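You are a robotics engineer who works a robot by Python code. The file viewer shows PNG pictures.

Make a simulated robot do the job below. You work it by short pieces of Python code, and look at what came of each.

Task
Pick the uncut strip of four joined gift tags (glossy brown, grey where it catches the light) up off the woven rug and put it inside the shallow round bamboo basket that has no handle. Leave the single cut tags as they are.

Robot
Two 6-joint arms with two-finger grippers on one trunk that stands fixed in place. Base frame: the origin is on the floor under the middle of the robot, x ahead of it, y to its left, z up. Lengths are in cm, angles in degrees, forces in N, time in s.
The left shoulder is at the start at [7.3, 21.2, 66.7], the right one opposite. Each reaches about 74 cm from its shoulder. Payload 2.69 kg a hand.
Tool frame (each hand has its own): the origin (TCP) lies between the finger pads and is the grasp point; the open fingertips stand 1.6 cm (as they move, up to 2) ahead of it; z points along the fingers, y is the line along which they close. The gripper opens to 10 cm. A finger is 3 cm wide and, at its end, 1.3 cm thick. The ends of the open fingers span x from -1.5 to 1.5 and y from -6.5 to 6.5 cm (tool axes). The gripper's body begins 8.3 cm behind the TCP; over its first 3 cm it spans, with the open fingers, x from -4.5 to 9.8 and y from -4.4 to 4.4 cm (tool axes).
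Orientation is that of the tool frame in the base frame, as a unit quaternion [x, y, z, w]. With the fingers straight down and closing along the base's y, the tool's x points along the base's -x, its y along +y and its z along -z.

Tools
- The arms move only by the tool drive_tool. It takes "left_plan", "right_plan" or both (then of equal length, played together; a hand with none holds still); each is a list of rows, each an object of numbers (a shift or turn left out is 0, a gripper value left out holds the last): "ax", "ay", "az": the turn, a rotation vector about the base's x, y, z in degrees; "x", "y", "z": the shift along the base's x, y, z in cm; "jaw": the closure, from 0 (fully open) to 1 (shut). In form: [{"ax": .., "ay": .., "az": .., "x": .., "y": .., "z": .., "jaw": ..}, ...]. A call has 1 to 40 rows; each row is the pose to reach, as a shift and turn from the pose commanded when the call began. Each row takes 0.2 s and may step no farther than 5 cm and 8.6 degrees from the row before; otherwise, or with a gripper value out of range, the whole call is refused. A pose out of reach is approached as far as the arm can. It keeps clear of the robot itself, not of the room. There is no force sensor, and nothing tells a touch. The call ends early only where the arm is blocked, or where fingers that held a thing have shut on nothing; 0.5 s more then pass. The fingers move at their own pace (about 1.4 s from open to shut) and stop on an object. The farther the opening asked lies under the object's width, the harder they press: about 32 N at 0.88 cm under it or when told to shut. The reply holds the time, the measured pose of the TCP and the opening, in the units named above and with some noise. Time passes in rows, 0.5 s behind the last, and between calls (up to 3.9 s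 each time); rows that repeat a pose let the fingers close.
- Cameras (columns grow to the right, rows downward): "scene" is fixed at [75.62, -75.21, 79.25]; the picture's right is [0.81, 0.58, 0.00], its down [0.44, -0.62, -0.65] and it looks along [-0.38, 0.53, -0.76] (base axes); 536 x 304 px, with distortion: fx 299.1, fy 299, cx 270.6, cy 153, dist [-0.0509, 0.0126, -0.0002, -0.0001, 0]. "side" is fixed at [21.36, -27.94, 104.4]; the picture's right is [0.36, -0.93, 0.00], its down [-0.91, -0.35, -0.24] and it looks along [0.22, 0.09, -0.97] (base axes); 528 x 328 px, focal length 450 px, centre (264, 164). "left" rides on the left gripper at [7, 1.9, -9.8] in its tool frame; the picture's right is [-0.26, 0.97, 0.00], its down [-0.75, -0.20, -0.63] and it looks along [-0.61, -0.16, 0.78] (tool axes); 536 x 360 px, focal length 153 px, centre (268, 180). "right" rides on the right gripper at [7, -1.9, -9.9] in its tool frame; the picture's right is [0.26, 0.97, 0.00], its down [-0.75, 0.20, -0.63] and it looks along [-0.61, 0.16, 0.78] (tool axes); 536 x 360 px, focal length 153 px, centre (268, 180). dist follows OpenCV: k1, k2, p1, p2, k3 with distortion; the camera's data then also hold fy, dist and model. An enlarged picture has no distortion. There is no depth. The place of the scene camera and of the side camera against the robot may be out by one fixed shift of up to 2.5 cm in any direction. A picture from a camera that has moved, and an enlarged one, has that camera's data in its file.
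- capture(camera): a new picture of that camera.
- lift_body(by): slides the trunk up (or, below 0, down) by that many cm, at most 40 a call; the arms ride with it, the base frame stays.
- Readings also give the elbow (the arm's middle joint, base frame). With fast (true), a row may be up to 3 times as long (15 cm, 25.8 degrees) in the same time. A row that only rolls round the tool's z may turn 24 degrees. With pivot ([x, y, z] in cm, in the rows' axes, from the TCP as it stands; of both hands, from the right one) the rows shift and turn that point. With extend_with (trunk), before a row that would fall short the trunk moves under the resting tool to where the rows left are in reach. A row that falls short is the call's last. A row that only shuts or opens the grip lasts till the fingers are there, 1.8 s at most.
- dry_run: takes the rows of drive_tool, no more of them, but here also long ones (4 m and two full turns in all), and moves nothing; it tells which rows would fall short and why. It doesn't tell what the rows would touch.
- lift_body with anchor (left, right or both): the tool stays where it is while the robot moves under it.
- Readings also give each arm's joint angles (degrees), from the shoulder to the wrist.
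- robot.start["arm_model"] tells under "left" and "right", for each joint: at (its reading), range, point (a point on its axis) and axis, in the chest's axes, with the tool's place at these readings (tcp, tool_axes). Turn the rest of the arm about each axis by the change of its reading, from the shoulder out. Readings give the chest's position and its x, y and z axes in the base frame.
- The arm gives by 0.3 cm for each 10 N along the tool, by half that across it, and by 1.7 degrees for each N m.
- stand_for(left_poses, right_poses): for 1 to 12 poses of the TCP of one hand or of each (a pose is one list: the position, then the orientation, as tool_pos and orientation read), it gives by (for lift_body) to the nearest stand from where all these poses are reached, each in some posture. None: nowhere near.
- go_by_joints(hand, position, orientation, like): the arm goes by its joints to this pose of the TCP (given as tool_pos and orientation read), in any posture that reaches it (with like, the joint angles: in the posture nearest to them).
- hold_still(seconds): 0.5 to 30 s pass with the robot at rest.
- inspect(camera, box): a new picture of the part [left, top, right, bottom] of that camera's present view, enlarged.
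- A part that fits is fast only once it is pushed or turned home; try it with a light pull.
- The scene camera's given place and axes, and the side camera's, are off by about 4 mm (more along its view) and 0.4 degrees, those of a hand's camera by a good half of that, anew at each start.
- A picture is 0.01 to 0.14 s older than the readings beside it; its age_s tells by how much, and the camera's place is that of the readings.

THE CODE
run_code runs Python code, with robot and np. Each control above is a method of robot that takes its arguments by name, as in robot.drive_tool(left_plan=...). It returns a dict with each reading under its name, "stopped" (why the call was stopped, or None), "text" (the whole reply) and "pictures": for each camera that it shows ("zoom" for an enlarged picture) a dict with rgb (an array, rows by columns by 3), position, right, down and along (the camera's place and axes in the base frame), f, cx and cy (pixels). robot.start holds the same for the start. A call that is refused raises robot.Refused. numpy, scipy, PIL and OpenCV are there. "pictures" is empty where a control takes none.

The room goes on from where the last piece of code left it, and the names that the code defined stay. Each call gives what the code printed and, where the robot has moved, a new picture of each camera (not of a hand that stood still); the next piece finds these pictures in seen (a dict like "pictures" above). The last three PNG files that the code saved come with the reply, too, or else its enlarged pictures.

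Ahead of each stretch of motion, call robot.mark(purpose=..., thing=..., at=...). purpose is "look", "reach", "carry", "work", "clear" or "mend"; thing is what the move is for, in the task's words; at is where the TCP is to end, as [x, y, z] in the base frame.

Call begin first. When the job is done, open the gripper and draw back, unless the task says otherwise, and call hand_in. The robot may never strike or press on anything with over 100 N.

Request:
begin()

```text
The code runs in /workdir/runs/start0.
time_s: 0.0
left_tool_pos: [36.5, 21.18, 26.23]
left_orientation: [-0.001, 1.0, 0.0, 0.0]
left_width: 9.97
left_joint angles: [8.7, -10.3, 0.0, 105.2, -10.9, -113.3, -0.3]
left_elbow: [13.9, 15.91, 39.23]
right_tool_pos: [28.72, -32.33, 25.99]
right_orientation: [0.001, 1.0, 0.0, 0.001]
right_width: 9.97
right_joint angles: [-7.8, 13.4, 0.0, 122.1, 14.7, -113.7, 5.5]
right_elbow: [5.83, -27.92, 38.62]
trunk travel left (down, up): [-22.5, 71.5]
chest position: [-0.03, 0.08, 67.49]
chest axes: [[1.0, 0.0, -0.0001], [0.0, 1.0, 0.0001], [0.0001, -0.0001, 1.0]]
at 0 s; pictures: scene, right, left, side
```

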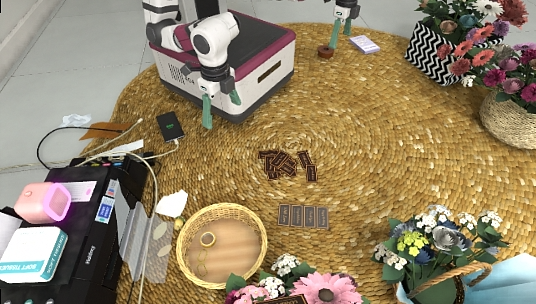

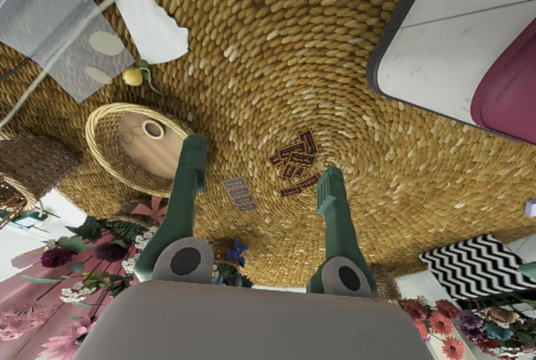

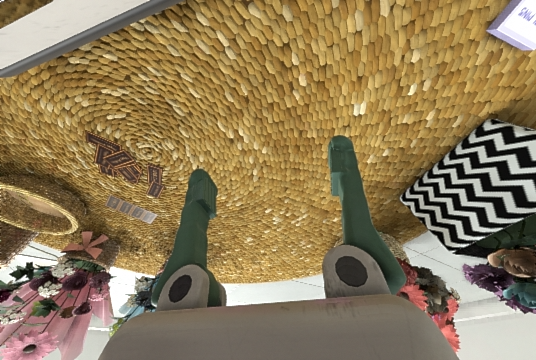

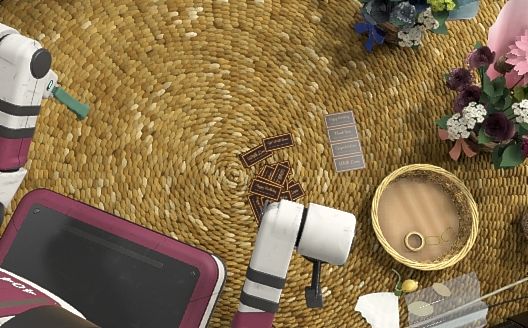

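```python
from PIL import Image
print(robot.start.keys())
print(robot.start['arm_model'])
for k,p in robot.start['pictures'].items():
    print(k,{a:b for a,b in p.items() if a!='rgb'})
z1=robot.inspect(camera='side',box=[305,100,393,180])
z2=robot.inspect(camera='scene',box=[260,185,350,245])
z3=robot.inspect(camera='side',box=[310,100,500,290])
for z in (z1,z2,z3):
    print(z['text'],{a:b for a,b in z['pictures']['zoom'].items() if a!='rgb'}, z['pictures']['zoom']['rgb'].shape)
```

```text
dict_keys(['stopped', 'text', 'time_s', 'left_tool_pos', 'left_orientation', 'left_width', 'left_joint angles', 'left_elbow', 'right_tool_pos', 'right_orientation', 'right_width', 'right_joint angles', 'right_elbow', 'trunk travel left (down, up)', 'chest position', 'chest axes', 'pictures', 'arm_model'])
{'left': {'at': [8.74, -10.34, 0.0, 105.22, -10.92, -113.32, -0.29], 'range': [[-66.0, 170.0], [-23.0, 147.0], [0.0, 0.0], [2.0, 144.0], [-164.0, 164.0], [-115.0, 115.0], [-172.0, 172.0]], 'point': [[6.99, 14.8, -0.79], [7.28, 21.22, -0.77], [8.45, 19.65, -9.18], [13.88, 15.85, -28.39], [21.87, 15.36, -27.89], [36.54, 21.13, -21.56], [36.54, 21.12, -27.06]], 'axis': [[0.0, -0.9554, -0.2955], [0.9884, -0.0449, 0.1452], [0.0, 0.0, 0.0], [-0.0702, -0.9822, 0.1745], [-0.9183, -0.0046, -0.3959], [0.0049, -1.0, 0.0005], [-0.0001, 0.0005, 1.0]], 'slides': [False, False, False, False, False, False, False], 'tcp': [36.54, 21.12, -42.06], 'tool_axes': [[-1.0, 0.0002, -0.0001], [0.0002, 1.0, -0.0005], [0.0001, -0.0005, -1.0]]}, 'right': {'at': [-7.79, 13.42, 0.0, 122.11, 14.69, -113.69, 5.46], 'range': [[-66.0, 170.0], [-23.0, 147.0], [0.0, 0.0], [2.0, 144.0], [-164.0, 164.0], [-115.0, 115.0], [-172.0, 172.0]], 'point': [[6.99, -14.8, -0.79], [6.74, -21.22, -0.78], [5.57, -23.2, -9.09], [5.58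, -27.93, -28.86], [13.57, -27.86, -28.26], [28.7, -32.11, -21.81], [28.71, -32.12, -27.31]], 'axis': [[0.0, -0.9553, 0.2956], [-0.9908, 0.0401, 0.1294], [0.0, 0.0, 0.0], [-0.0089, -0.9725, 0.2328], [0.9111, 0.088, 0.4027], [0.0959, -0.9954, 0.0007], [0.0011, -0.0006, -1.0]], 'slides': [False, False, False, False, False, False, False], 'tcp': [28.72, -32.12, -42.31], 'tool_axes': [[-1.0, -0.0007, -0.0011], [-0.0007, 1.0, -0.0006], [0.0011, -0.0006, -1.0]]}}
scene {'position': array([ 75.62, -75.21,  79.25]), 'right': array([0.8138, 0.5811, 0.    ]), 'down': array([ 0.44  , -0.6161, -0.6533]), 'along': array([-0.3797,  0.5317, -0.7571]), 'f': 299.1, 'cx': 270.6, 'cy': 153.0, 'fy': 299.0, 'dist': array([-0.0509,  0.0126, -0.0002, -0.0001,  0.    ]), 'model': 'radial', 'age_s': 0.044}
right {'position': array([ 21.63, -33.9 ,  35.83]), 'right': array([-2.590e-01,  9.659e-01, -3.000e-04]), 'down': array([0.7502, 0.2013, 0.6297]), 'along': array([ 0.6083,  0.1629, -0.7768]), 'f': 153.1, 'cx': 268.0, 'cy': 180.0, 'age_s': 0.027}
left {'position': array([29.62, 22.97, 36.16]), 'right': array([ 0.2577,  0.9662, -0.0016]), 'down': array([ 0.7507, -0.1992,  0.6299]), 'along': array([ 0.6083, -0.1636, -0.7767]), 'f': 153.1, 'cx': 268.0, 'cy': 180.0, 'age_s': 0.02}
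side {'position': array([ 21.36, -27.94, 104.4 ]), 'right': array([ 0.3607, -0.9327,  0.    ]), 'down': array([-0.9059, -0.3503, -0.238 ]), 'along': array([ 0.2219,  0.0858, -0.9713]), 'f': 449.9, 'cx': 264.0, 'cy': 164.0, 'age_s': 0.044}
4.10 times; it has an f, cx and cy of its own {'position': array([ 21.36, -27.94, 104.4 ]), 'right': array([ 0.3607, -0.9327,  0.    ]), 'down': array([-0.9059, -0.3503, -0.238 ]), 'along': array([ 0.2219,  0.0858, -0.9713]), 'f': 1844.6, 'cx': -84.5, 'cy': 262.4, 'age_s': 0.044} (328, 528, 3)
5.04 times; it has an f, cx and cy of its own {'position': array([ 75.62, -75.21,  79.25]), 'right': array([0.8138, 0.5811, 0.    ]), 'down': array([ 0.44  , -0.6161, -0.6533]), 'along': array([-0.3797,  0.5317, -0.7571]), 'f': 1506.9, 'cx': 93.0, 'cy': -161.3, 'age_s': 0.044} (306, 536, 3)
1.73 times; it has an f, cx and cy of its own {'position': array([ 21.36, -27.94, 104.4 ]), 'right': array([ 0.3607, -0.9327,  0.    ]), 'down': array([-0.9059, -0.3503, -0.238 ]), 'along': array([ 0.2219,  0.0858, -0.9713]), 'f': 776.7, 'cx': 72.3, 'cy': 110.5, 'age_s': 0.044} (328, 528, 3)
at 0 s; pictures: 002_zoom.png, 003_zoom.png, 004_zoom.png
```

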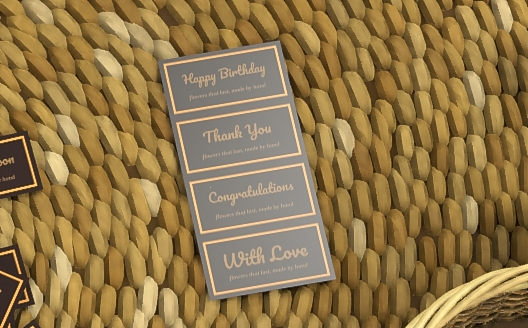

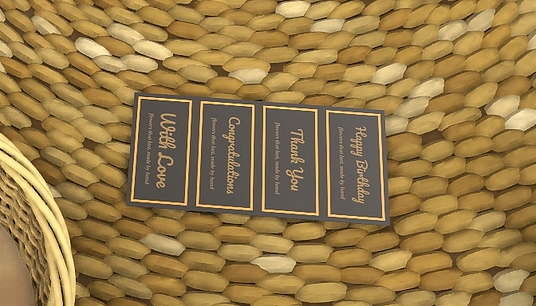

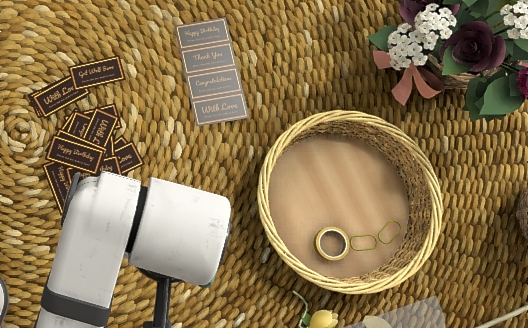

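```python
def ray(p,u,v):
    d=p['along']+p['right']*(u-p['cx'])/p['f']+p['down']*(v-p['cy'])/p.get('fy',p['f'])
    return np.array(p['position'],float),d/np.linalg.norm(d)
def onz(p,u,v,z):
    o,d=ray(p,u,v); return o+d*(z-o[2])/d[2]
def tri(rays):
    A=np.zeros((3,3));b=np.zeros(3)
    for o,d in rays:
        M=np.eye(3)-np.outer(d,d);A+=M;b+=M@o
    x=np.linalg.solve(A,b)
    return x,[round(float(np.linalg.norm(np.cross(x-o,d))),2) for o,d in rays]
def proj(p,X):
    d=np.array(X,float)-p['position']; z=d@p['along']
    return np.array([p['cx']+p['f']*(d@p['right'])/z,p['cy']+p.get('fy',p['f'])*(d@p['down'])/z])
np.set_printoptions(precision=2,suppress=True)
S=z1['pictures']['zoom'];C=z2['pictures']['zoom']
s=[(158.5,60),(280,39.5),(336,279.5),(209,300.5)]
c=[(386,111),(390.5,226),(126,206),(135,92.5)]
for a,b in zip(s,c):
    print(tri([ray(S,*a),ray(C,*b)]))
z4=robot.inspect(camera='right',box=[200,164,290,224])
z5=robot.inspect(camera='left',box=[86,180,176,240])
z6=robot.inspect(camera='scene',box=[165,190,335,300])
```

```text
(array([ 62.45, -27.45,   0.19]), [0.52, 0.52])
(array([ 66.25, -33.86,   0.19]), [0.46, 0.46])
(array([ 53.35, -41.54,   0.19]), [0.46, 0.46])
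(array([ 49.52, -35.07,   0.18]), [0.47, 0.47])
at 0 s; pictures: 005_zoom.png, 006_zoom.png, 007_zoom.png
```

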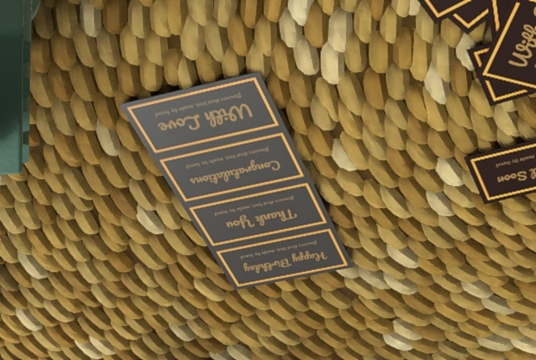

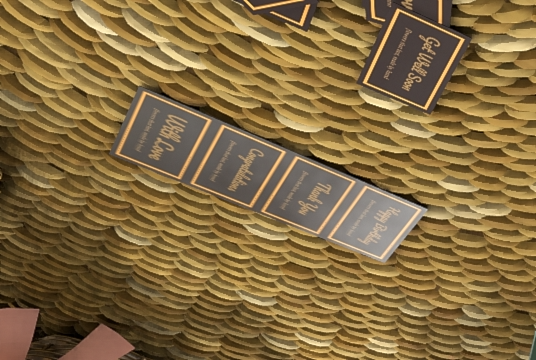

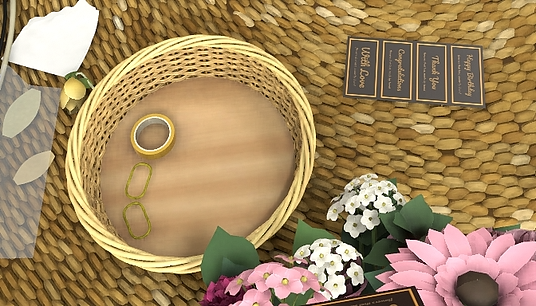

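```python
R0=z4['pictures']['zoom'];L0=z5['pictures']['zoom']
# order: HB top-left, HB top-right, WL bottom-right, WL bottom-left
r=[(353,266),(235,288.5),(120,105.5),(260,70.5)]
l=[(428.5,207.5),(386,265),(107.5,156),(141,85)]
for a,b,cc,d in zip(s,c,r,l):
    print('hands',tri([ray(R0,*cc),ray(L0,*d)]),'all',tri([ray(S,*a),ray(C,*b),ray(R0,*cc),ray(L0,*d)]))
for z in (0,0.5,1,1.5,2):
    print('z',z)
    for nm,P,pts in (('S',S,s),('C',C,c),('R',R0,r),('L',L0,l)):
        Q=np.array([onz(P,*a,z) for a in pts])
        print(nm,Q.mean(0),[round(np.linalg.norm(Q[i]-Q[(i+1)%4]),2) for i in range(4)], round(np.degrees(np.arctan2(*((Q[0]+Q[1]-Q[2]-Q[3])[[1,0]]))),1))
a=robot.inspect(camera='right',box=[160,120,370,260])
a=robot.inspect(camera='scene',box=[180,60,260,140])
a=robot.inspect(camera='side',box=[30,70,110,130])
```

```text
hands (array([ 61.81, -26.3 ,   1.4 ]), [0.26, 0.26]) all (array([ 62.39, -27.1 ,   0.67]), [0.86, 0.5, 0.94, 0.37])
hands (array([ 65.7 , -32.58,   1.5 ]), [0.42, 0.42]) all (array([ 66.26, -33.48,   0.76]), [0.87, 0.45, 0.98, 0.59])
hands (array([ 52.9 , -40.03,   1.74]), [0.34, 0.34]) all (array([ 53.42, -41.17,   0.83]), [0.85, 0.46, 1.03, 0.53])
hands (array([ 49.14, -33.78,   1.49]), [0.3, 0.3]) all (array([ 49.54, -34.71,   0.69]), [0.82, 0.46, 0.97, 0.43])
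z 0
S [ 57.59 -34.81   0.  ] [np.float64(7.45), np.float64(15.02), np.float64(7.54), np.float64(14.96)] 30.8
C [ 58.17 -34.01   0.  ] [np.float64(7.5), np.float64(15.07), np.float64(7.54), np.float64(15.11)] 30.7
R [ 58.48 -33.13   0.  ] [np.float64(7.56), np.float64(15.07), np.float64(7.7), np.float64(15.2)] 30.8
L [ 59.05 -36.11   0.  ] [np.float64(8.25), np.float64(15.67), np.float64(8.27), np.float64(15.37)] 31.2
z 0.5
S [ 57.42 -34.78   0.5 ] [np.float64(7.42), np.float64(14.95), np.float64(7.5), np.float64(14.89)] 30.8
C [ 58.28 -34.27   0.5 ] [np.float64(7.46), np.float64(14.98), np.float64(7.49), np.float64(15.02)] 30.7
R [ 57.97 -33.14   0.5 ] [np.float64(7.46), np.float64(14.86), np.float64(7.59), np.float64(14.99)] 30.8
L [ 58.65 -35.3    0.5 ] [np.float64(8.14), np.float64(15.46), np.float64(8.15), np.float64(15.16)] 31.2
z 1
S [ 57.24 -34.75   1.  ] [np.float64(7.38), np.float64(14.88), np.float64(7.46), np.float64(14.81)] 30.8
C [ 58.39 -34.53   1.  ] [np.float64(7.41), np.float64(14.88), np.float64(7.45), np.float64(14.92)] 30.7
R [ 57.45 -33.15   1.  ] [np.float64(7.35), np.float64(14.65), np.float64(7.48), np.float64(14.78)] 30.8
L [ 58.24 -34.48   1.  ] [np.float64(8.03), np.float64(15.24), np.float64(8.04), np.float64(14.95)] 31.2
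z 1.5
S [ 57.07 -34.71   1.5 ] [np.float64(7.34), np.float64(14.81), np.float64(7.43), np.float64(14.74)] 30.8
C [ 58.5  -34.79   1.5 ] [np.float64(7.36), np.float64(14.79), np.float64(7.4), np.float64(14.83)] 30.7
R [ 56.94 -33.16   1.5 ] [np.float64(7.25), np.float64(14.44), np.float64(7.38), np.float64(14.56)] 30.8
L [ 57.83 -33.66   1.5 ] [np.float64(7.91), np.float64(15.02), np.float64(7.92), np.float64(14.73)] 31.2
z 2
S [ 56.9  -34.68   2.  ] [np.float64(7.31), np.float64(14.74), np.float64(7.39), np.float64(14.67)] 30.8
C [ 58.61 -35.05   2.  ] [np.float64(7.31), np.float64(14.69), np.float64(7.35), np.float64(14.73)] 30.7
R [ 56.42 -33.17   2.  ] [np.float64(7.14), np.float64(14.23), np.float64(7.27), np.float64(14.35)] 30.8
L [ 57.42 -32.85   2.  ] [np.float64(7.8), np.float64(14.81), np.float64(7.81), np.float64(14.52)] 31.2
at 0 s; pictures: 008_zoom.png, 009_zoom.png, 010_zoom.png
```

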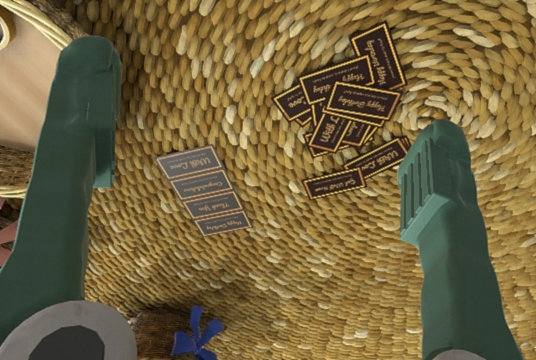

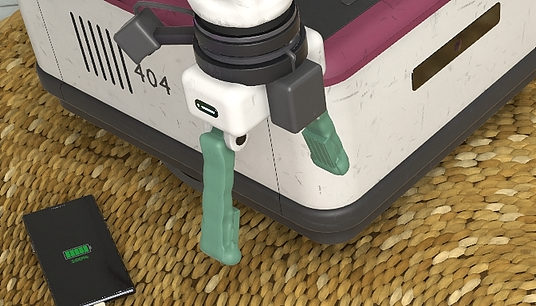

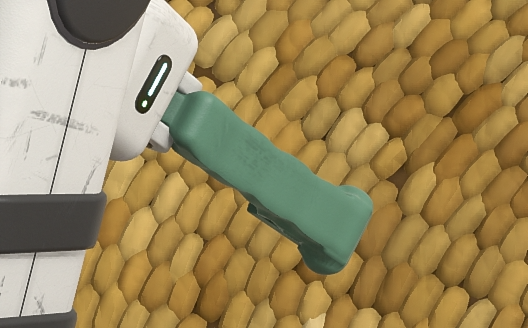

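```python
f1=robot.inspect(camera='scene',box=[305,0,385,55])
f2=robot.inspect(camera='left',box=[160,120,400,290])
f3=robot.inspect(camera='right',box=[285,155,375,235])
```

```text
at 0 s; pictures: 011_zoom.png, 012_zoom.png, 013_zoom.png
```

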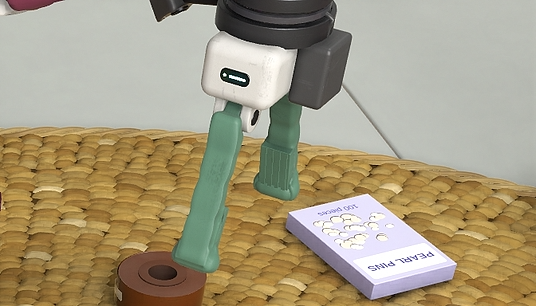

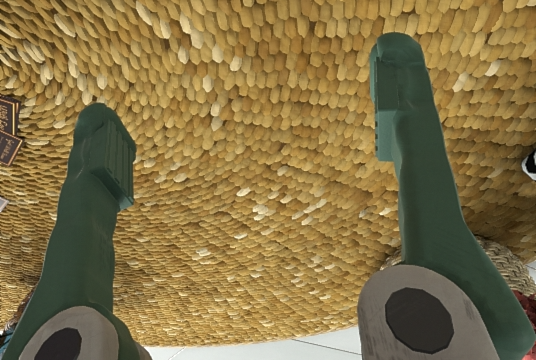

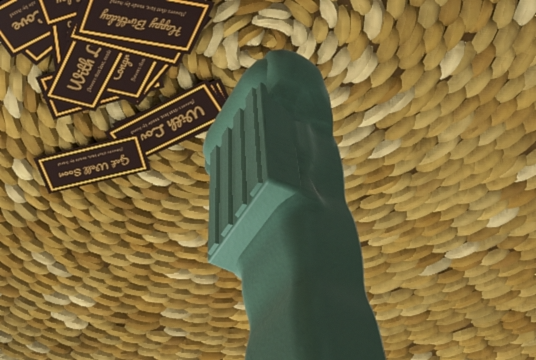

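```python
from scipy.spatial.transform import Rotation as Rot
def totool(p,pos,q):
    R=Rot.from_quat(q).as_matrix()
    d=dict(p); d['position']=R.T@(np.array(p['position'])-np.array(pos))
    for k in('right','down','along'): d[k]=R.T@p[k]
    return d
st=robot.start
g1=robot.inspect(camera='left',box=[295,130,385,205])['pictures']['zoom']
g2=robot.inspect(camera='right',box=[285,158,375,233])['pictures']['zoom']
import cv2
# orthographic resample on plane x = const in the tool frame
def ortho(p,x,sc=40):
    ys=np.arange(-8,8,1/sc); zs=np.arange(-10,3,1/sc)
    Y,Z=np.meshgrid(ys,zs); P=np.stack([np.full_like(Y,x),Y,Z],-1)-p['position']
    d=P@p['along']; u=p['cx']+p['f']*(P@p['right'])/d; v=p['cy']+p['f']*(P@p['down'])/d
    im=cv2.remap(p['rgb'],u.astype(np.float32),v.astype(np.float32),cv2.INTER_CUBIC).copy()
    for y in range(-8,8): cv2.line(im,(int((y+8)*sc),0),(int((y+8)*sc),im.shape[0]),(255,255,255) if y==0 else (0,0,255),1)
    for z in range(-10,3): cv2.line(im,(0,int((z+10)*sc)),(im.shape[1],int((z+10)*sc)),(255,255,255) if z==0 else (0,0,255),1)
    return im
Lt=totool(robot.inspect(camera='left',box=[130,120,410,310])['pictures']['zoom'],st['left_tool_pos'],st['left_orientation'])
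Rt=totool(robot.inspect(camera='right',box=[120,120,400,310])['pictures']['zoom'],st['right_tool_pos'],st['right_orientation'])
Image.fromarray(ortho(Lt,1.2)).save('oL.png');Image.fromarray(ortho(Rt,1.2)).save('oR.png')
Image.fromarray(np.hstack([g1['rgb'],g2['rgb']])).save('g.png')
print(Lt['position'],Rt['position'])
```

```text
[ 6.88  1.8  -9.93] [ 7.07 -1.58 -9.85]
at 0 s; pictures: oL.png, oR.png, g.png
```

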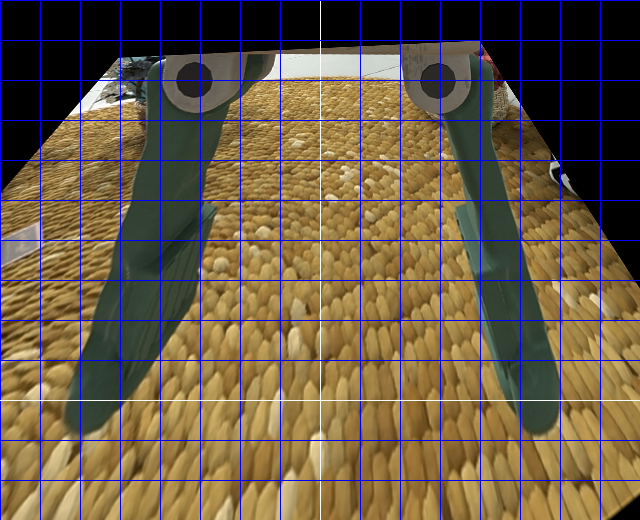

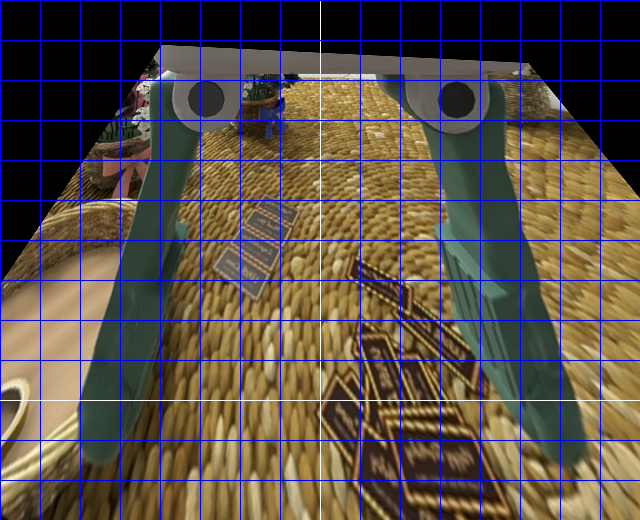

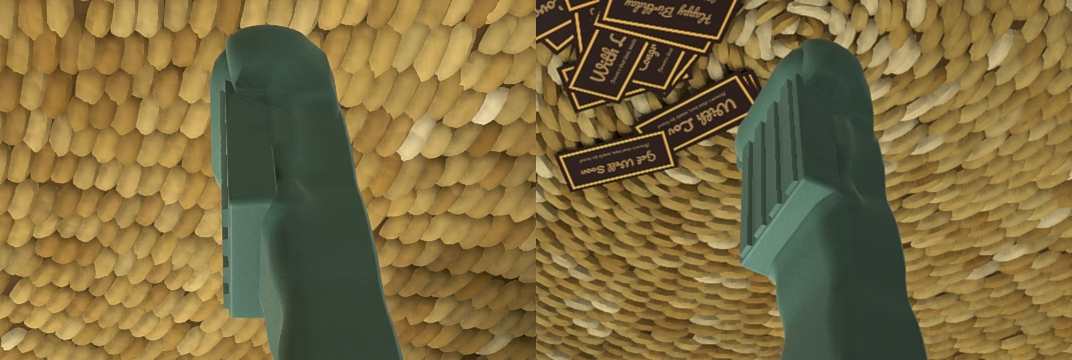

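```python
def ori(yaw,tilt,roll=0):
    # yaw: heading of the outward direction; tilt: fingers lean outward
    return Rot.from_euler('z',yaw,degrees=True)*Rot.from_euler('x',roll,degrees=True)*Rot.from_euler('y',-tilt,degrees=True)*Rot.from_quat([0,1,0,0])
u=np.array([np.cos(np.radians(30.8)),np.sin(np.radians(30.8)),0])
ctr=np.array([57.4,-33.3,2.8])
for back in (0,2,4,5.5):
  for t in (0,5,10,15,20):
    p=ctr-back*u
    r_=robot.stand_for(right_poses=[list(p)+list(ori(30.8,t).as_quat())])
    print(back,t,r_['text'])
B1=robot.inspect(camera='side',box=[360,155,490,280])['pictures']['zoom']
B2=robot.inspect(camera='scene',box=[165,195,280,295])['pictures']['zoom']
B3=robot.inspect(camera='right',box=[75,95,215,205])['pictures']['zoom']
```

```text
0 0 by: None
0 5 by: None
0 10 by: None
0 15 by: None
0 20 by: None
2 0 by: None
2 5 by: None
2 10 by: None
2 15 by: None
2 20 by: None
4 0 by: None
4 5 by: None
4 10 by: None
4 15 by: None
4 20 by: -20.0
5.5 0 by: None
5.5 5 by: None
5.5 10 by: None
5.5 15 by: -20.0
5.5 20 by: -20.0
at 0 s; pictures: scene, side, 038_zoom.png, 039_zoom.png, 040_zoom.png
```

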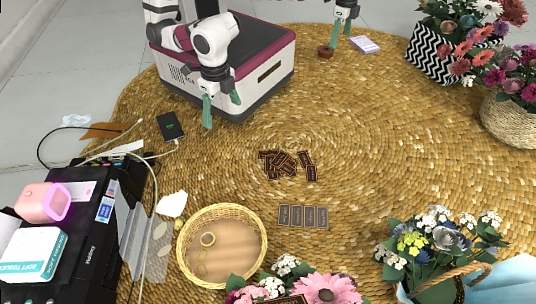

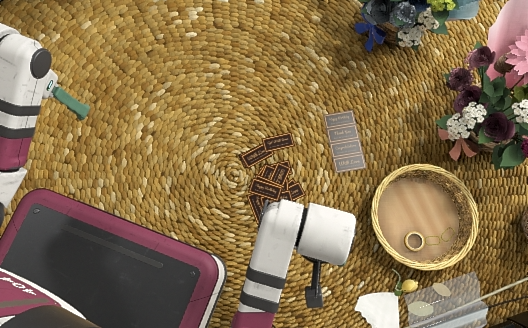

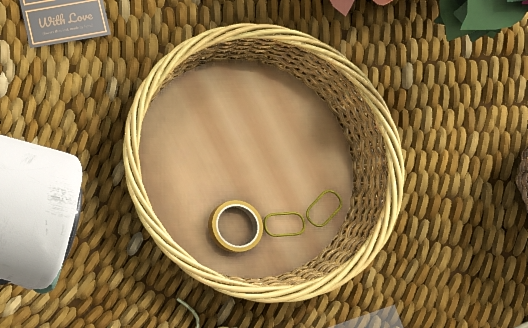

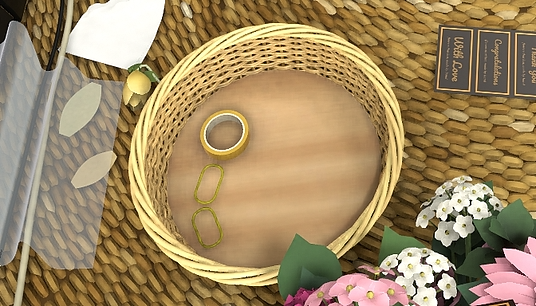

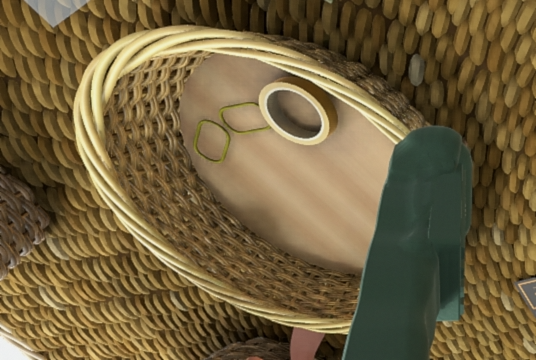

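```python
from scipy.optimize import least_squares
M=st['arm_model']['right']
def fk(q,chest):
    R=np.eye(3);t=np.zeros(3);pts=[]
    for i in range(7):
        ax=np.array(M['axis'][i]);p=np.array(M['point'][i])
        pts.append(R@p+t+chest)
        if np.linalg.norm(ax)<.5: continue
        Ri=Rot.from_rotvec(ax/np.linalg.norm(ax)*np.radians(q[i]-M['at'][i])).as_matrix()
        t=R@(p-Ri@p)+t;R=R@Ri
    return R@np.array(M['tcp'])+t+chest, Rot.from_matrix(R@np.array(M['tool_axes']).T),pts
idx=[0,1,3,4,5,6]
lo=np.array([M['range'][i][0] for i in idx]);hi=np.array([M['range'][i][1] for i in idx])
def ik(p,R,cz,q0=None):
    ch=np.array([0,0,cz])
    def full(x):
        q=np.zeros(7);q[idx]=x;return q
    def res(x):
        a,b,_=fk(full(x),ch);return np.r_[a-p,20*(b*R.inv()).as_rotvec()]
    x0=np.array(M['at'] if q0 is None else q0)[idx]
    s_=least_squares(res,np.clip(x0,lo+.1,hi-.1),bounds=(lo,hi))
    return full(s_.x),np.linalg.norm(s_.fun)
for back in (0,2,4,5.5):
  for t in (0,10,15,20,25,30,35,40):
    q,e=ik(ctr-back*u,ori(30.8,t),45.2)
    print(back,t,q.round(0),round(e,2))
# basket
rim1=[(124,150),(140,85),(190,36),(245,23),(310,36),(375,88),(403,165),(388,235),(340,285),(270,302),(190,278),(140,218)]
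rim2=[(129,175),(150,100),(200,47),(275,23),(350,42),(395,95),(403,145),(380,215),(240,287),(170,260)]
rim3=[(73,105),(90,57),(135,30),(185,25),(270,37),(350,78),(90,175),(150,250),(240,312),(320,334)]
def fitc(sets):
    def res(x):
        return np.concatenate([[np.linalg.norm(onz(P,*a,x[2])[:2]+off-x[:2])-x[3] for a in pts] for P,pts,off in sets])
    s_=least_squares(res,[45,-55,8,12]);return s_.x,np.abs(s_.fun).max()
offS=np.array([0.2,1.4]);offC=np.array([-1.0,1.25])
print(fitc([(B1,rim1,offS),(B2,rim2,offC),(B3,rim3,np.zeros(2))]))
for nm,a,b,c_ in (('tape',(236,226),(224,132),(294,112)),('band1',(283,224),(210,185),(247,117)),('band2',(323,208),(206,227),(211,140))):
    rs=[ray(B1,*a),ray(B2,*b),ray(B3,*c_)]
    rs[0][0][:2]+=offS;rs[1][0][:2]+=offC
    print(nm,tri(rs))
```

```text
0 0 [ 58.  17.   0.  16.  17. -71. -35.] 1.32
0 10 [ 49.  19.   0.  32.  25. -74. -36.] 0.0
0 15 [ 43.  20.   0.  44.  28. -75. -35.] 0.0
0 20 [ 38.  21.   0.  51.  32. -74. -35.] 0.0
0 25 [ 35.  23.   0.  56.  36. -71. -35.] 0.0
0 30 [ 31.  24.   0.  60.  40. -68. -36.] 0.0
0 35 [ 28.  25.   0.  63.  44. -64. -38.] 0.0
0 40 [ 26.  26.   0.  65.  49. -60. -40.] 0.0
2 0 [ 57.  18.   0.  16.  18. -73. -37.] 0.37
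2 10 [ 42.  20.   0.  46.  25. -80. -34.] 0.0
2 15 [ 37.  22.   0.  53.  29. -79. -34.] 0.0
2 20 [ 34.  23.   0.  59.  33. -77. -34.] 0.0
2 25 [ 30.  24.   0.  63.  37. -73. -34.] 0.0
2 30 [ 27.  25.   0.  66.  41. -69. -35.] 0.0
2 35 [ 25.  26.   0.  68.  46. -65. -37.] 0.0
2 40 [ 22.  27.   0.  70.  51. -60. -39.] 0.0
4 0 [ 47.  19.   0.  35.  19. -83. -35.] 0.0
4 10 [ 37.  22.   0.  55.  26. -84. -33.] 0.0
4 15 [ 33.  23.   0.  61.  30. -82. -33.] 0.0
4 20 [ 29.  25.   0.  65.  34. -79. -33.] 0.0
4 25 [ 26.  26.   0.  69.  39. -75. -33.] 0.0
4 30 [ 23.  27.   0.  71.  43. -71. -34.] 0.0
4 35 [ 21.  28.   0.  73.  47. -66. -36.] 0.0
4 40 [ 19.  29.   0.  74.  52. -61. -39.] 0.0
5.5 0 [ 42.  20.   0.  45.  19. -88. -34.] 0.0
5.5 10 [ 33.  23.   0.  60.  27. -86. -32.] 0.0
5.5 15 [ 30.  24.   0.  65.  32. -83. -32.] 0.0
5.5 20 [ 27.  26.   0.  69.  36. -80. -32.] 0.0
5.5 25 [ 23.  27.   0.  73.  40. -76. -33.] 0.0
5.5 30 [ 21.  29.   0.  75.  44. -71. -34.] 0.0
5.5 35 [ 18.  30.   0.  76.  49. -66. -36.] 0.0
5.5 40 [ 16.  31.   0.  77.  54. -61. -38.] 0.0
(array([ 45.68, -54.62,   6.7 ,  11.62]), np.float64(0.48254562588997274))
tape (array([ 40.27, -55.23,   2.7 ]), [0.1, 0.15, 0.14])
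band1 (array([ 42.15, -59.28,   1.48]), [0.08, 0.15, 0.17])
band2 (array([ 44.59, -62.11,   1.67]), [0.14, 0.25, 0.19])
at 0 s; pictures: none, as the robot has not moved
```

```python
for back in (0,2):
  for t in (25,30,35,40,45):
    p=ctr-back*u
    r_=robot.stand_for(right_poses=[list(p)+list(ori(30.8,t).as_quat())])
    print(back,t,r_['text'])
def row(p,R,p0,R0,jaw=None):
    d=np.array(p)-p0; rv=(R*R0.inv()).as_rotvec(degrees=True)
    o=dict(x=float(d[0]),y=float(d[1]),z=float(d[2]),ax=float(rv[0]),ay=float(rv[1]),az=float(rv[2]))
    if jaw is not None:o['jaw']=float(jaw)
    return o
p0=np.array(st['right_tool_pos']);Q0=Rot.from_quat(st['right_orientation'])
for t in (10,20,30):
    print(t,robot.dry_run(right_plan=[row(ctr,ori(30.8,t),p0,Q0)])['text'])
D1=robot.inspect(camera='scene',box=[120,0,380,140])['pictures']['zoom']
D2=robot.inspect(camera='side',box=[0,160,280,328])['pictures']['zoom']
```

```text
0 25 by: None
0 30 by: None
0 35 by: None
0 40 by: None
0 45 by: None
2 25 by: None
2 30 by: None
2 35 by: -20.0
2 40 by: -20.0
2 45 by: -20.0
10 right hand would fall short: row 1 (row 1: the arm is stretched; short by 13.0 cm and 11.0 degrees; no clear posture reaches the last pose from here; with extend_with the robot looks for a place from which the rows are in reach)
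20 right hand would fall short: row 1 (row 1: the arm is stretched; short by 11.9 cm and 12.0 degrees; the last pose is in reach with the trunk moved by -20.0 cm; with extend_with the robot looks for a place from which the rows are in reach)
30 right hand would fall short: row 1 (row 1: the arm is stretched; short by 11.1 cm and 13.0 degrees; the last pose is in reach with the trunk moved by -20.0 cm; with extend_with the robot looks for a place from which the rows are in reach)
at 0 s; pictures: scene, side, 055_zoom.png, 056_zoom.png
```

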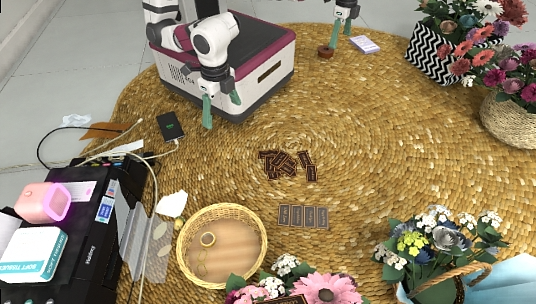

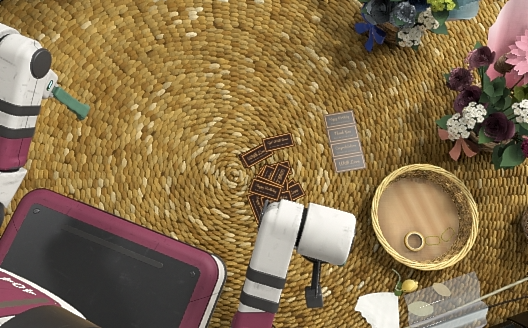

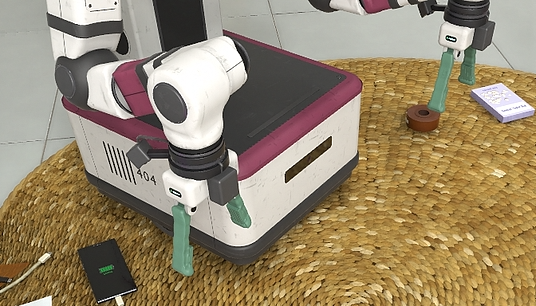

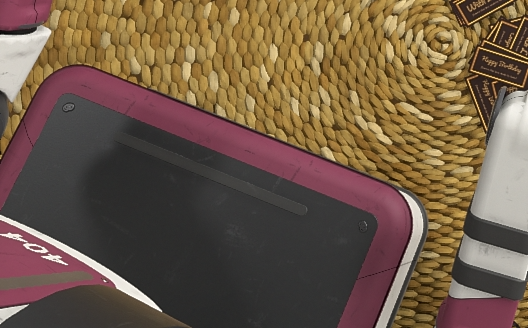

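```python
def rS(P,*a):
    o,d=ray(P,*a);o[:2]+=offS;return o,d
def rC(P,*a):
    o,d=ray(P,*a);o[:2]+=offC;return o,d
print(tri([rS(D2,68,107),rC(D1,342,78)]))
for z in (18,20,22,24,26):
    print(z,[onz(D2,*a,z)[:2]+offS for a in ((68,107),(363,226),(85,65),(385,183),(20,110),(408,250))], onz(D1,361,85,z),onz(D1,250,185,z))
E=robot.inspect(camera='scene',box=[240,10,330,70])['pictures']['zoom']
```

```text
(array([17.44, 15.27, 25.16]), [0.37, 0.37])
18 [array([16.78, 18.73]), array([ 16.8 , -14.08]), array([21.29, 19.15]), array([ 21.43, -14.48]), array([14.74, 23.15]), array([ 16.29, -19.12])] [15.8  26.12 18.  ] [ 18.72 -13.08  18.  ]
20 [array([16.89, 17.68]), array([ 16.91, -14.37]), array([21.3 , 18.09]), array([ 21.44, -14.76]), array([14.89, 22.  ]), array([ 16.41, -19.29])] [17.75 22.81 20.  ] [ 20.58 -15.1   20.  ]
22 [array([17.  , 16.63]), array([ 17.02, -14.66]), array([21.31, 17.03]), array([ 21.44, -15.04]), array([15.05, 20.85]), array([ 16.53, -19.46])] [19.71 19.5  22.  ] [ 22.44 -17.13  22.  ]
24 [array([17.11, 15.58]), array([ 17.13, -14.95]), array([21.31, 15.98]), array([ 21.44, -15.32]), array([15.21, 19.7 ]), array([ 16.65, -19.63])] [21.66 16.19 24.  ] [ 24.3  -19.16  24.  ]
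26 [array([17.22, 14.53]), array([ 17.24, -15.24]), array([21.32, 14.92]), array([ 21.44, -15.6 ]), array([15.37, 18.55]), array([ 16.77, -19.8 ])] [23.61 12.88 26.  ] [ 26.16 -21.19  26.  ]
at 0 s; pictures: 058_zoom.png
```

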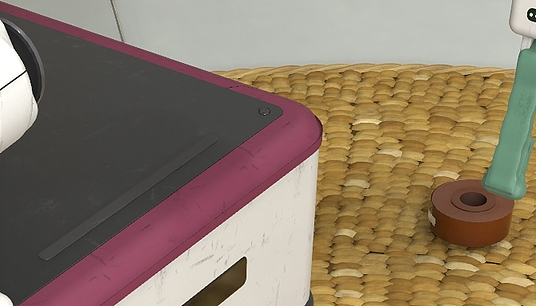

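```python
SC=robot.inspect(camera='scene',box=[268,0,536,152])['pictures']['zoom']
for nm,a,z in (('roll',(326,51),2),('pins',(364,44),2),('zig',(404,62),1),('zig2',(443,87),1),('zigtop',(418,22),15)):
    print(nm,onz(st['pictures']['scene'],*a,z))
def dbase(p):
    d=np.maximum(np.array([p[0]-21.5,abs(p[1])-19.6,p[2]-25.2]),0);return np.linalg.norm(d)
def clear(pts):
    return min(dbase(a+(b-a)*t) for a,b in ((pts[2],pts[3]),(pts[3],pts[4]),(pts[4],pts[5])) for t in np.linspace(0,1,11))
M=st['arm_model']['left']
for p,t in (((36.5,32,32),15),((36.5,36,34),20),((40,36,34),20),((45,30,36),20),((50,25,38),20),((55,21,40),25),((34,36,34),20),((42,40,34),10)):
    q,e=ik(np.array(p),ori(0,t),67.5);pts=fk(q,np.array([0,0,45.2]))[2]
    print(p,t,q.round(0),round(e,2),'elbow',pts[3],'clear',round(clear(pts),1))
M=st['arm_model']['right']
print('now',clear(fk(M['at'],np.array([0,0,45.2]))[2]))
for p,y,t in ((ctr-4.5*u,30.8,0),(ctr-4.5*u+[0,0,8],30.8,0),(ctr-4.5*u+[0,0,12],30.8,0),(ctr,30.8,15),([47,-50,4],-84,0),([47,-50,14],-84,0),([47,-50,4],-84,8),([45,-51,4],-60,0)):
    q,e=ik(np.array(p),ori(y,t),45.2);pts=fk(q,np.array([0,0,45.2]))[2]
    print(p,y,t,q.round(0),round(e,2),'elbow',pts[3],'clear',round(clear(pts),1))
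```

```text
roll [20.81 47.63  2.  ]
pins [33.05 64.39  2.  ]
zig [54.5  61.93  1.  ]
zig2 [74.63 52.8   1.  ]
zigtop [52.23 73.25 15.  ]
(36.5, 32, 32) 15 [   0.   19.    0.  129.   20. -112.   13.] 0.0 elbow [ 9.95 30.54 17.21] clear 7.8
(36.5, 36, 34) 20 [  -5.   36.    0.  132.   33. -100.   22.] 0.0 elbow [ 6.97 38.19 21.02] clear 12.6
(40, 36, 34) 20 [   2.   33.    0.  125.   32. -101.   19.] 0.0 elbow [10.68 36.87 20.38] clear 11.9
(45, 30, 36) 20 [  16.   16.    0.  118.   16. -113.   12.] 0.0 elbow [18.12 28.55 18.62] clear 6.8
(50, 25, 38) 20 [  28.    6.    0.  107.    6. -114.   10.] 0.0 elbow [23.5  22.93 20.37] clear 3.0
(55, 21, 40) 25 [  36.    1.    0.   98.   -1. -107.   10.] 0.0 elbow [26.37 19.45 22.42] clear 2.0
(34, 36, 34) 20 [-11.  38.   0. 136.  34. -97.  24.] 0.0 elbow [ 4.2  39.13 21.89] clear 13.3
(42, 40, 34) 10 [  11.   40.    0.  110.   41. -106.   16.] 0.0 elbow [15.2  39.27 23.29] clear 13.7
now 6.052425133779018
[ 53.53 -35.6    2.8 ] 30.8 0 [ 45.  20.   0.  39.  19. -85. -34.] 0.0 elbow [ 30.78 -27.6   27.94] clear 10.0
[ 53.53 -35.6   10.8 ] 30.8 0 [  43.   23.    0.   61.   22. -105.  -29.] 0.0 elbow [ 29.96 -29.51  27.75] clear 10.7
[ 53.53 -35.6   14.8 ] 30.8 0 [  45.   25.    0.   67.   25. -112.  -27.] 0.0 elbow [ 30.41 -30.26  28.72] clear 11.6
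[ 57.4 -33.3   2.8] 30.8 15 [ 43.  20.   0.  44.  28. -75. -35.] 0.0 elbow [ 29.88 -28.21  27.06] clear 9.7
[47, -50, 4] -84 0 [ 38.  37.   0.  40.  32. -85.  67.] 0.0 elbow [ 26.95 -36.22  28.87] clear 14.4
[47, -50, 14] -84 0 [  35.   45.    0.   65.   41. -105.   77.] 0.0 elbow [ 24.87 -39.66  30.26] clear 16.1
[47, -50, 4] -84 8 [ 32.  34.   0.  52.  24. -86.  73.] 0.0 elbow [ 25.04 -35.63  26.39] clear 13.2
[45, -51, 4] -60 0 [ 32.  39.   0.  49.  35. -88.  45.] 0.0 elbow [ 24.35 -37.73  27.59] clear 14.5
at 0 s; pictures: 059_zoom.png
```

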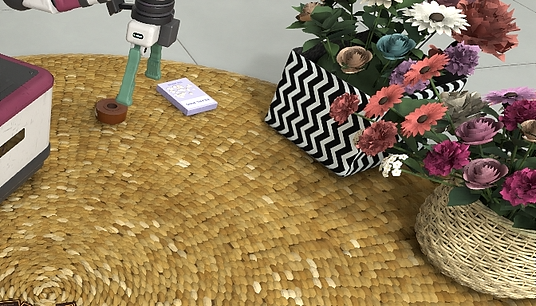

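```python
def ease(n): 
    t=np.arange(1,n+1)/n; return t*t*(3-2*t)
def slerp(Ra,Rb,s): return Rot.from_rotvec((Rb*Ra.inv()).as_rotvec()*s)*Ra
pl0=np.array(st['left_tool_pos']);Ql0=Rot.from_quat(st['left_orientation'])
pr1=np.array([53.5,-35.6,31.0]);Qr1=ori(30.8,0)
pl1=np.array([40,33.5,31.5]);Ql1=ori(0,15)
n=12
rp=[row(p0+(pr1-p0)*np.array([s_,s_,s_**2]),slerp(Q0,Qr1,s_),p0,Q0) for s_ in ease(n)]
lp=[row(pl0+(pl1-pl0)*s_,slerp(Ql0,Ql1,s_),pl0,Ql0) for s_ in ease(n)]
d=robot.dry_run(left_plan=lp,right_plan=rp);print(d['text'])
if 'fall short' not in d['text']:
    robot.mark(purpose='reach',thing='uncut strip of four joined gift tags',at=[53.5,-35.6,3.0])
    r1=robot.drive_tool(left_plan=lp,right_plan=rp);print(r1['text'])
```

```text
every row is in reach
time_s: 3.5
left_tool_pos: [40.03, 33.42, 31.34]
left_orientation: [0.001, 0.992, 0.001, 0.13]
left_width: 9.97
left_joint angles: [5.0, 21.2, 0.0, 118.1, 21.3, -106.1, 11.4]
left_elbow: [12.41, 31.39, 40.29]
right_tool_pos: [53.49, -35.32, 30.76]
right_orientation: [-0.267, 0.964, -0.001, -0.002]
right_width: 9.97
right_joint angles: [43.2, 21.4, 0.0, 54.7, 20.5, -98.5, -31.0]
right_elbow: [30.02, -28.93, 49.85]
left joints allow a turn about the tool's z of: [180.0, -160.0]
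right joints allow a turn about the tool's z of: [200.0, -140.0]
trunk travel left (down, up): [-22.5, 71.5]
chest position: [-0.03, 0.09, 67.49]
chest axes: [[1.0, 0.0, -0.0001], [0.0, 1.0, 0.0], [0.0001, 0.0, 1.0]]
at 4 s; pictures: scene, right, left, side
```

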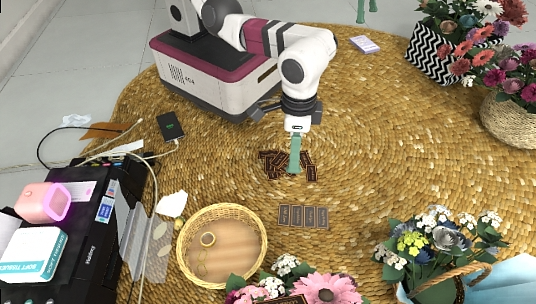

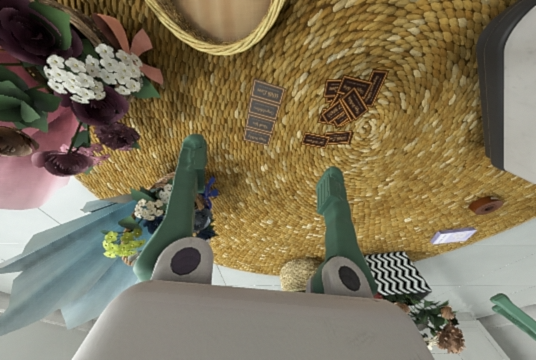

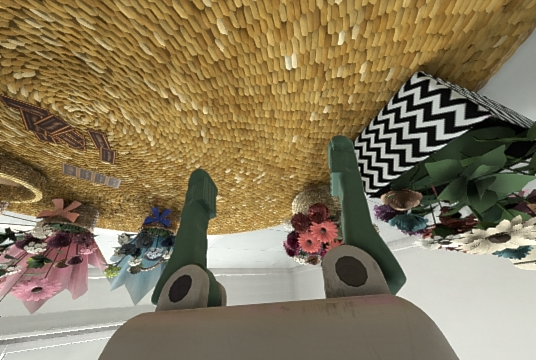

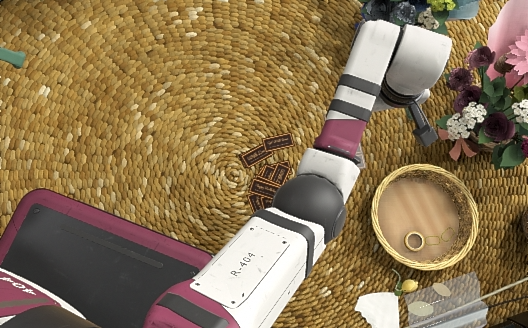

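```python
R1=robot.inspect(camera='right',box=[215,72,320,152])['pictures']['zoom']
robot.mark(purpose='reach',thing='uncut strip of four joined gift tags',at=[53.5,-35.6,3.0])
r2=robot.lift_body(by=-22);print(r2['text'])
R2=robot.inspect(camera='right',box=[180,70,340,200])['pictures']['zoom']
C2=robot.inspect(camera='scene',box=[250,160,350,240])['pictures']['zoom']
```

```text
time_s: 6.6
left_tool_pos: [40.08, 33.49, 9.43]
left_orientation: [0.001, 0.991, 0.002, 0.131]
left_width: 9.97
left_joint angles: [5.1, 21.4, 0.0, 118.1, 21.5, -106.2, 11.5]
left_elbow: [12.22, 31.5, 18.03]
right_tool_pos: [53.5, -35.43, 8.89]
right_orientation: [-0.267, 0.964, 0.0, -0.001]
right_width: 9.97
right_joint angles: [43.2, 21.5, 0.0, 55.0, 20.5, -98.7, -30.9]
right_elbow: [30.04, -28.78, 27.54]
trunk travel left (down, up): [-0.5, 93.5]
chest position: [0.13, 0.03, 45.39]
chest axes: [[1.0, 0.0, -0.0001], [0.0, 1.0, 0.0], [0.0001, 0.0, 1.0]]
at 7 s; pictures: scene, right, left, side, 063_zoom.png, 065_zoom.png, 066_zoom.png
```

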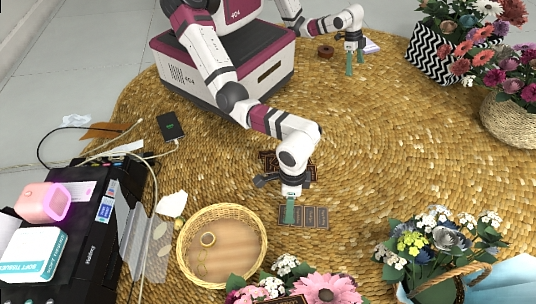

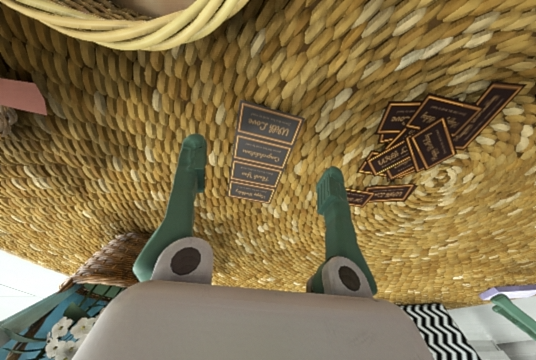

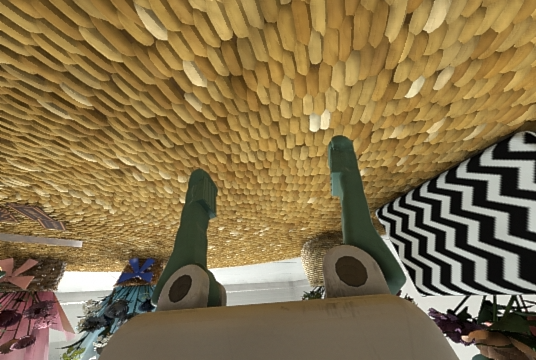

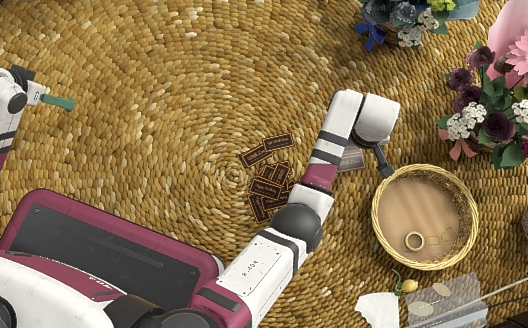

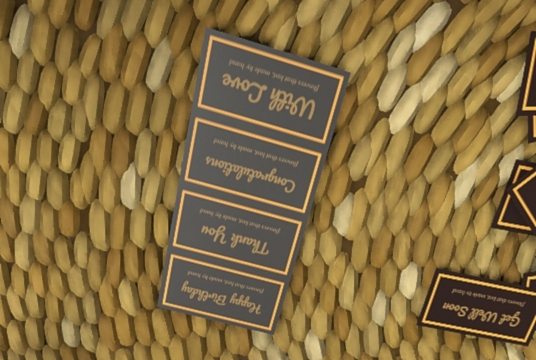

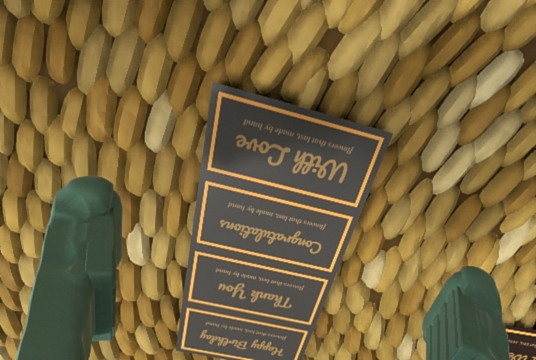

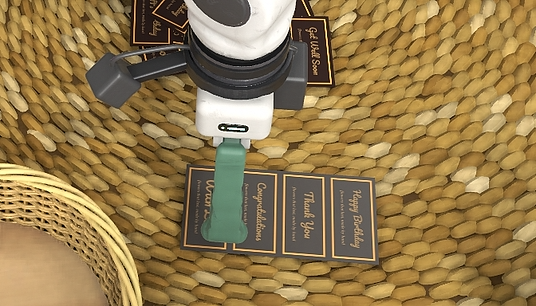

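```python
R2=robot.inspect(camera='right',box=[185,95,345,210])['pictures']['zoom']
R2b=robot.inspect(camera='right',box=[225,90,315,150])['pictures']['zoom']
L2=robot.inspect(camera='left',box=[0,200,90,260])['pictures']['zoom']
```

```text
at 7 s; pictures: 068_zoom.png, 069_zoom.png, 070_zoom.png
```

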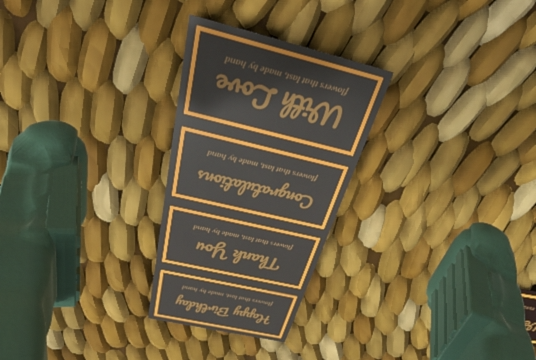

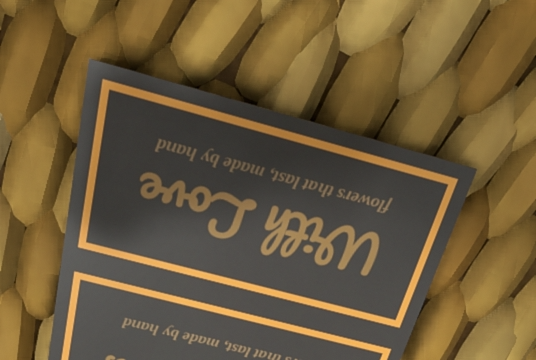

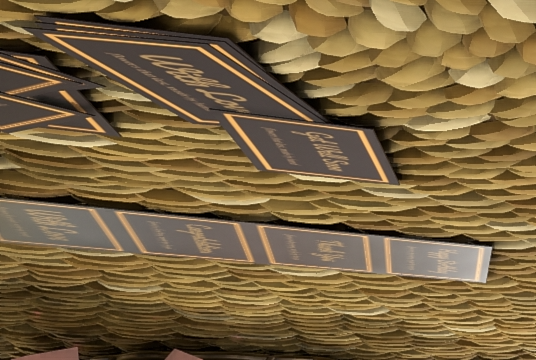

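```python
r1p=[(275,336),(156.5,310),(207,28),(349.5,71.5)]
r2p=[(283.5,343),(148.5,317),(189.5,15),(392.5,71.5)]
for P in (R0,R1,R2): print(P['position'],P['along'])
for a,b,c_ in zip(r,r1p,r2p):
    print(tri([ray(R0,*a),ray(R1,*b),ray(R2,*c_)]), tri([ray(R1,*b),ray(R2,*c_)]))
def corners(x,y,z,th,Ln=15,W=7.5):
    a=np.array([np.cos(np.radians(th)),np.sin(np.radians(th)),0]);b=np.array([-a[1],a[0],0]);c_=np.array([x,y,z])
    return [c_+a*Ln/2+b*W/2,c_+a*Ln/2-b*W/2,c_-a*Ln/2-b*W/2,c_-a*Ln/2+b*W/2]
for nm,P,pts in (('R0',R0,r),('R1',R1,r1p),('R2',R2,r2p),('L0',L0,l),('S',S,s),('C',C,c)):
    s_=least_squares(lambda x:np.concatenate([proj(P,X)-a for X,a in zip(corners(*x),pts)]),[57,-33,1,30])
    print(nm,s_.x,np.abs(s_.fun).max())
def adj(P,e):
    A=np.stack([P['right'],P['down'],P['along']],1);A2=A@Rot.from_rotvec(np.radians(e[3:])).as_matrix()
    d=dict(P);d['position']=P['position']+A@e[:3];d['right'],d['down'],d['along']=A2.T;return d
def res(x):
    o=[]
    for P,pts in ((R0,r),(R1,r1p),(R2,r2p)):
        o+= [ (proj(adj(P,x[6:]),X)-a)/1.5 for X,a in zip(corners(*x[:6]),pts)]
    return np.r_[np.concatenate(o),x[6:9]/0.2,x[9:]/0.25]
s_=least_squares(res,[57,-33,1,30,15,7.5,0,0,0,0,0,0]);print(s_.x,np.abs(s_.fun).max())
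for i in range(4):
    cp=robot.capture(camera='right');print(cp['pictures']['right']['position'],cp['text'][:100])
print(totool(R2,[53.5,-35.6,9],Qr1.as_quat())['position'],totool(R1,[53.5,-35.6,31],Qr1.as_quat())['position'])
```

```text
[ 21.63 -33.9   35.83] [ 0.61  0.16 -0.78]
[ 48.44 -40.57  40.71] [ 0.43  0.45 -0.78]
[ 48.45 -40.61  18.59] [ 0.44  0.45 -0.78]
(array([ 62.  , -26.13,   0.84]), [0.08, 0.16, 0.11]) (array([ 62.19, -25.87,   0.43]), [0.09, 0.09])
(array([ 66.05, -32.41,   0.59]), [0.14, 0.16, 0.16]) (array([ 66.43, -32.16,  -0.05]), [0.05, 0.05])
(array([ 53.  , -40.07,   1.1 ]), [0.02, 0.09, 0.1]) (array([ 53.17, -40.05,   0.14]), [0.06, 0.06])
(array([ 49.28, -33.8 ,   0.78]), [0.07, 0.03, 0.09]) (array([ 49.27, -33.72,   0.37]), [0.04, 0.04])
R0 [ 58.09 -33.13   0.38  30.87] 1.4736693223640032
R1 [ 57.64 -32.98   0.63  31.35] 2.2419660721121772
R2 [ 57.61 -33.08   0.48  30.9 ] 1.2196301366219018
L0 [ 57.97 -33.94   1.32  31.  ] 2.64796801606974
S [ 57.62 -34.81  -0.07  30.82] 0.5032740279983159
C [ 58.27 -34.24   0.43  30.66] 0.5999234457642615
[ 57.5  -33.32   0.53  31.03  14.93   7.42  -0.09  -0.07  -0.06   0.31
  -0.03  -0.03] 1.809600026216458
[ 48.45 -40.61  18.59] taken
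[ 48.45 -40.61  18.59] taken
[ 48.45 -40.61  18.59] taken
[ 48.45 -40.61  18.59] taken
[ 6.9  -1.72 -9.59] [ 6.89 -1.68 -9.71]
at 7 s; pictures: none, as the robot has not moved
```

```python
v=np.array([-u[1],u[0],0]);ez=np.array([0,0,1.])
pc=np.array([53.5,-35.6,9.0]);Qc=Qr1;jc=0.0
def go(poses,check=True,**kw):
    global pc,Qc,jc
    rows=[row(p,R,pc,Qc,j) for p,R,j in poses]
    if check:
        d=robot.dry_run(right_plan=rows)
        if 'fall short' in d['text']: print(d['text']);return None
    o=robot.drive_tool(right_plan=rows,**kw)
    pc,Qc,jc=np.array(poses[-1][0]),poses[-1][1],poses[-1][2]
    print('cmd',pc,'got',o['right_tool_pos'],o['right_orientation'],'w',o['right_width'],'stopped',o['stopped'],o['right_joint angles'],o['chest position'])
    return o
def line(p,R,j,n,frm=None):
    a,b,c_=frm if frm else (pc,Qc,jc)
    return [(a+(np.array(p)-a)*s_,slerp(b,R,s_),c_+(j-c_)*s_) for s_ in ease(n)]
pg=pc-0.12*v+0.2*u-6.55*ez
robot.mark(purpose='reach',thing='uncut strip of four joined gift tags',at=[float(x) for x in pg])
o=go(line(pg,Qc,0.15,7))
R3=robot.inspect(camera='right',box=[170,115,360,245])['pictures']['zoom']
L3=robot.inspect(camera='left',box=[0,200,90,260])['pictures']['zoom']
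C3=robot.inspect(camera='scene',box=[255,185,345,240])['pictures']['zoom']
print(R3['position'])
```

```text
cmd [ 53.73 -35.6    2.45] got [53.68, -35.26, 2.72] [-0.266, 0.964, -0.001, 0.001] w 8.5 stopped None [47.8, 18.8, 0.0, 31.1, 18.7, -79.8, -35.6] [0.09, 0.05, 45.41]
[ 48.54 -40.39  12.36]
at 8 s; pictures: scene, right, side, 077_zoom.png, 078_zoom.png, 079_zoom.png
```

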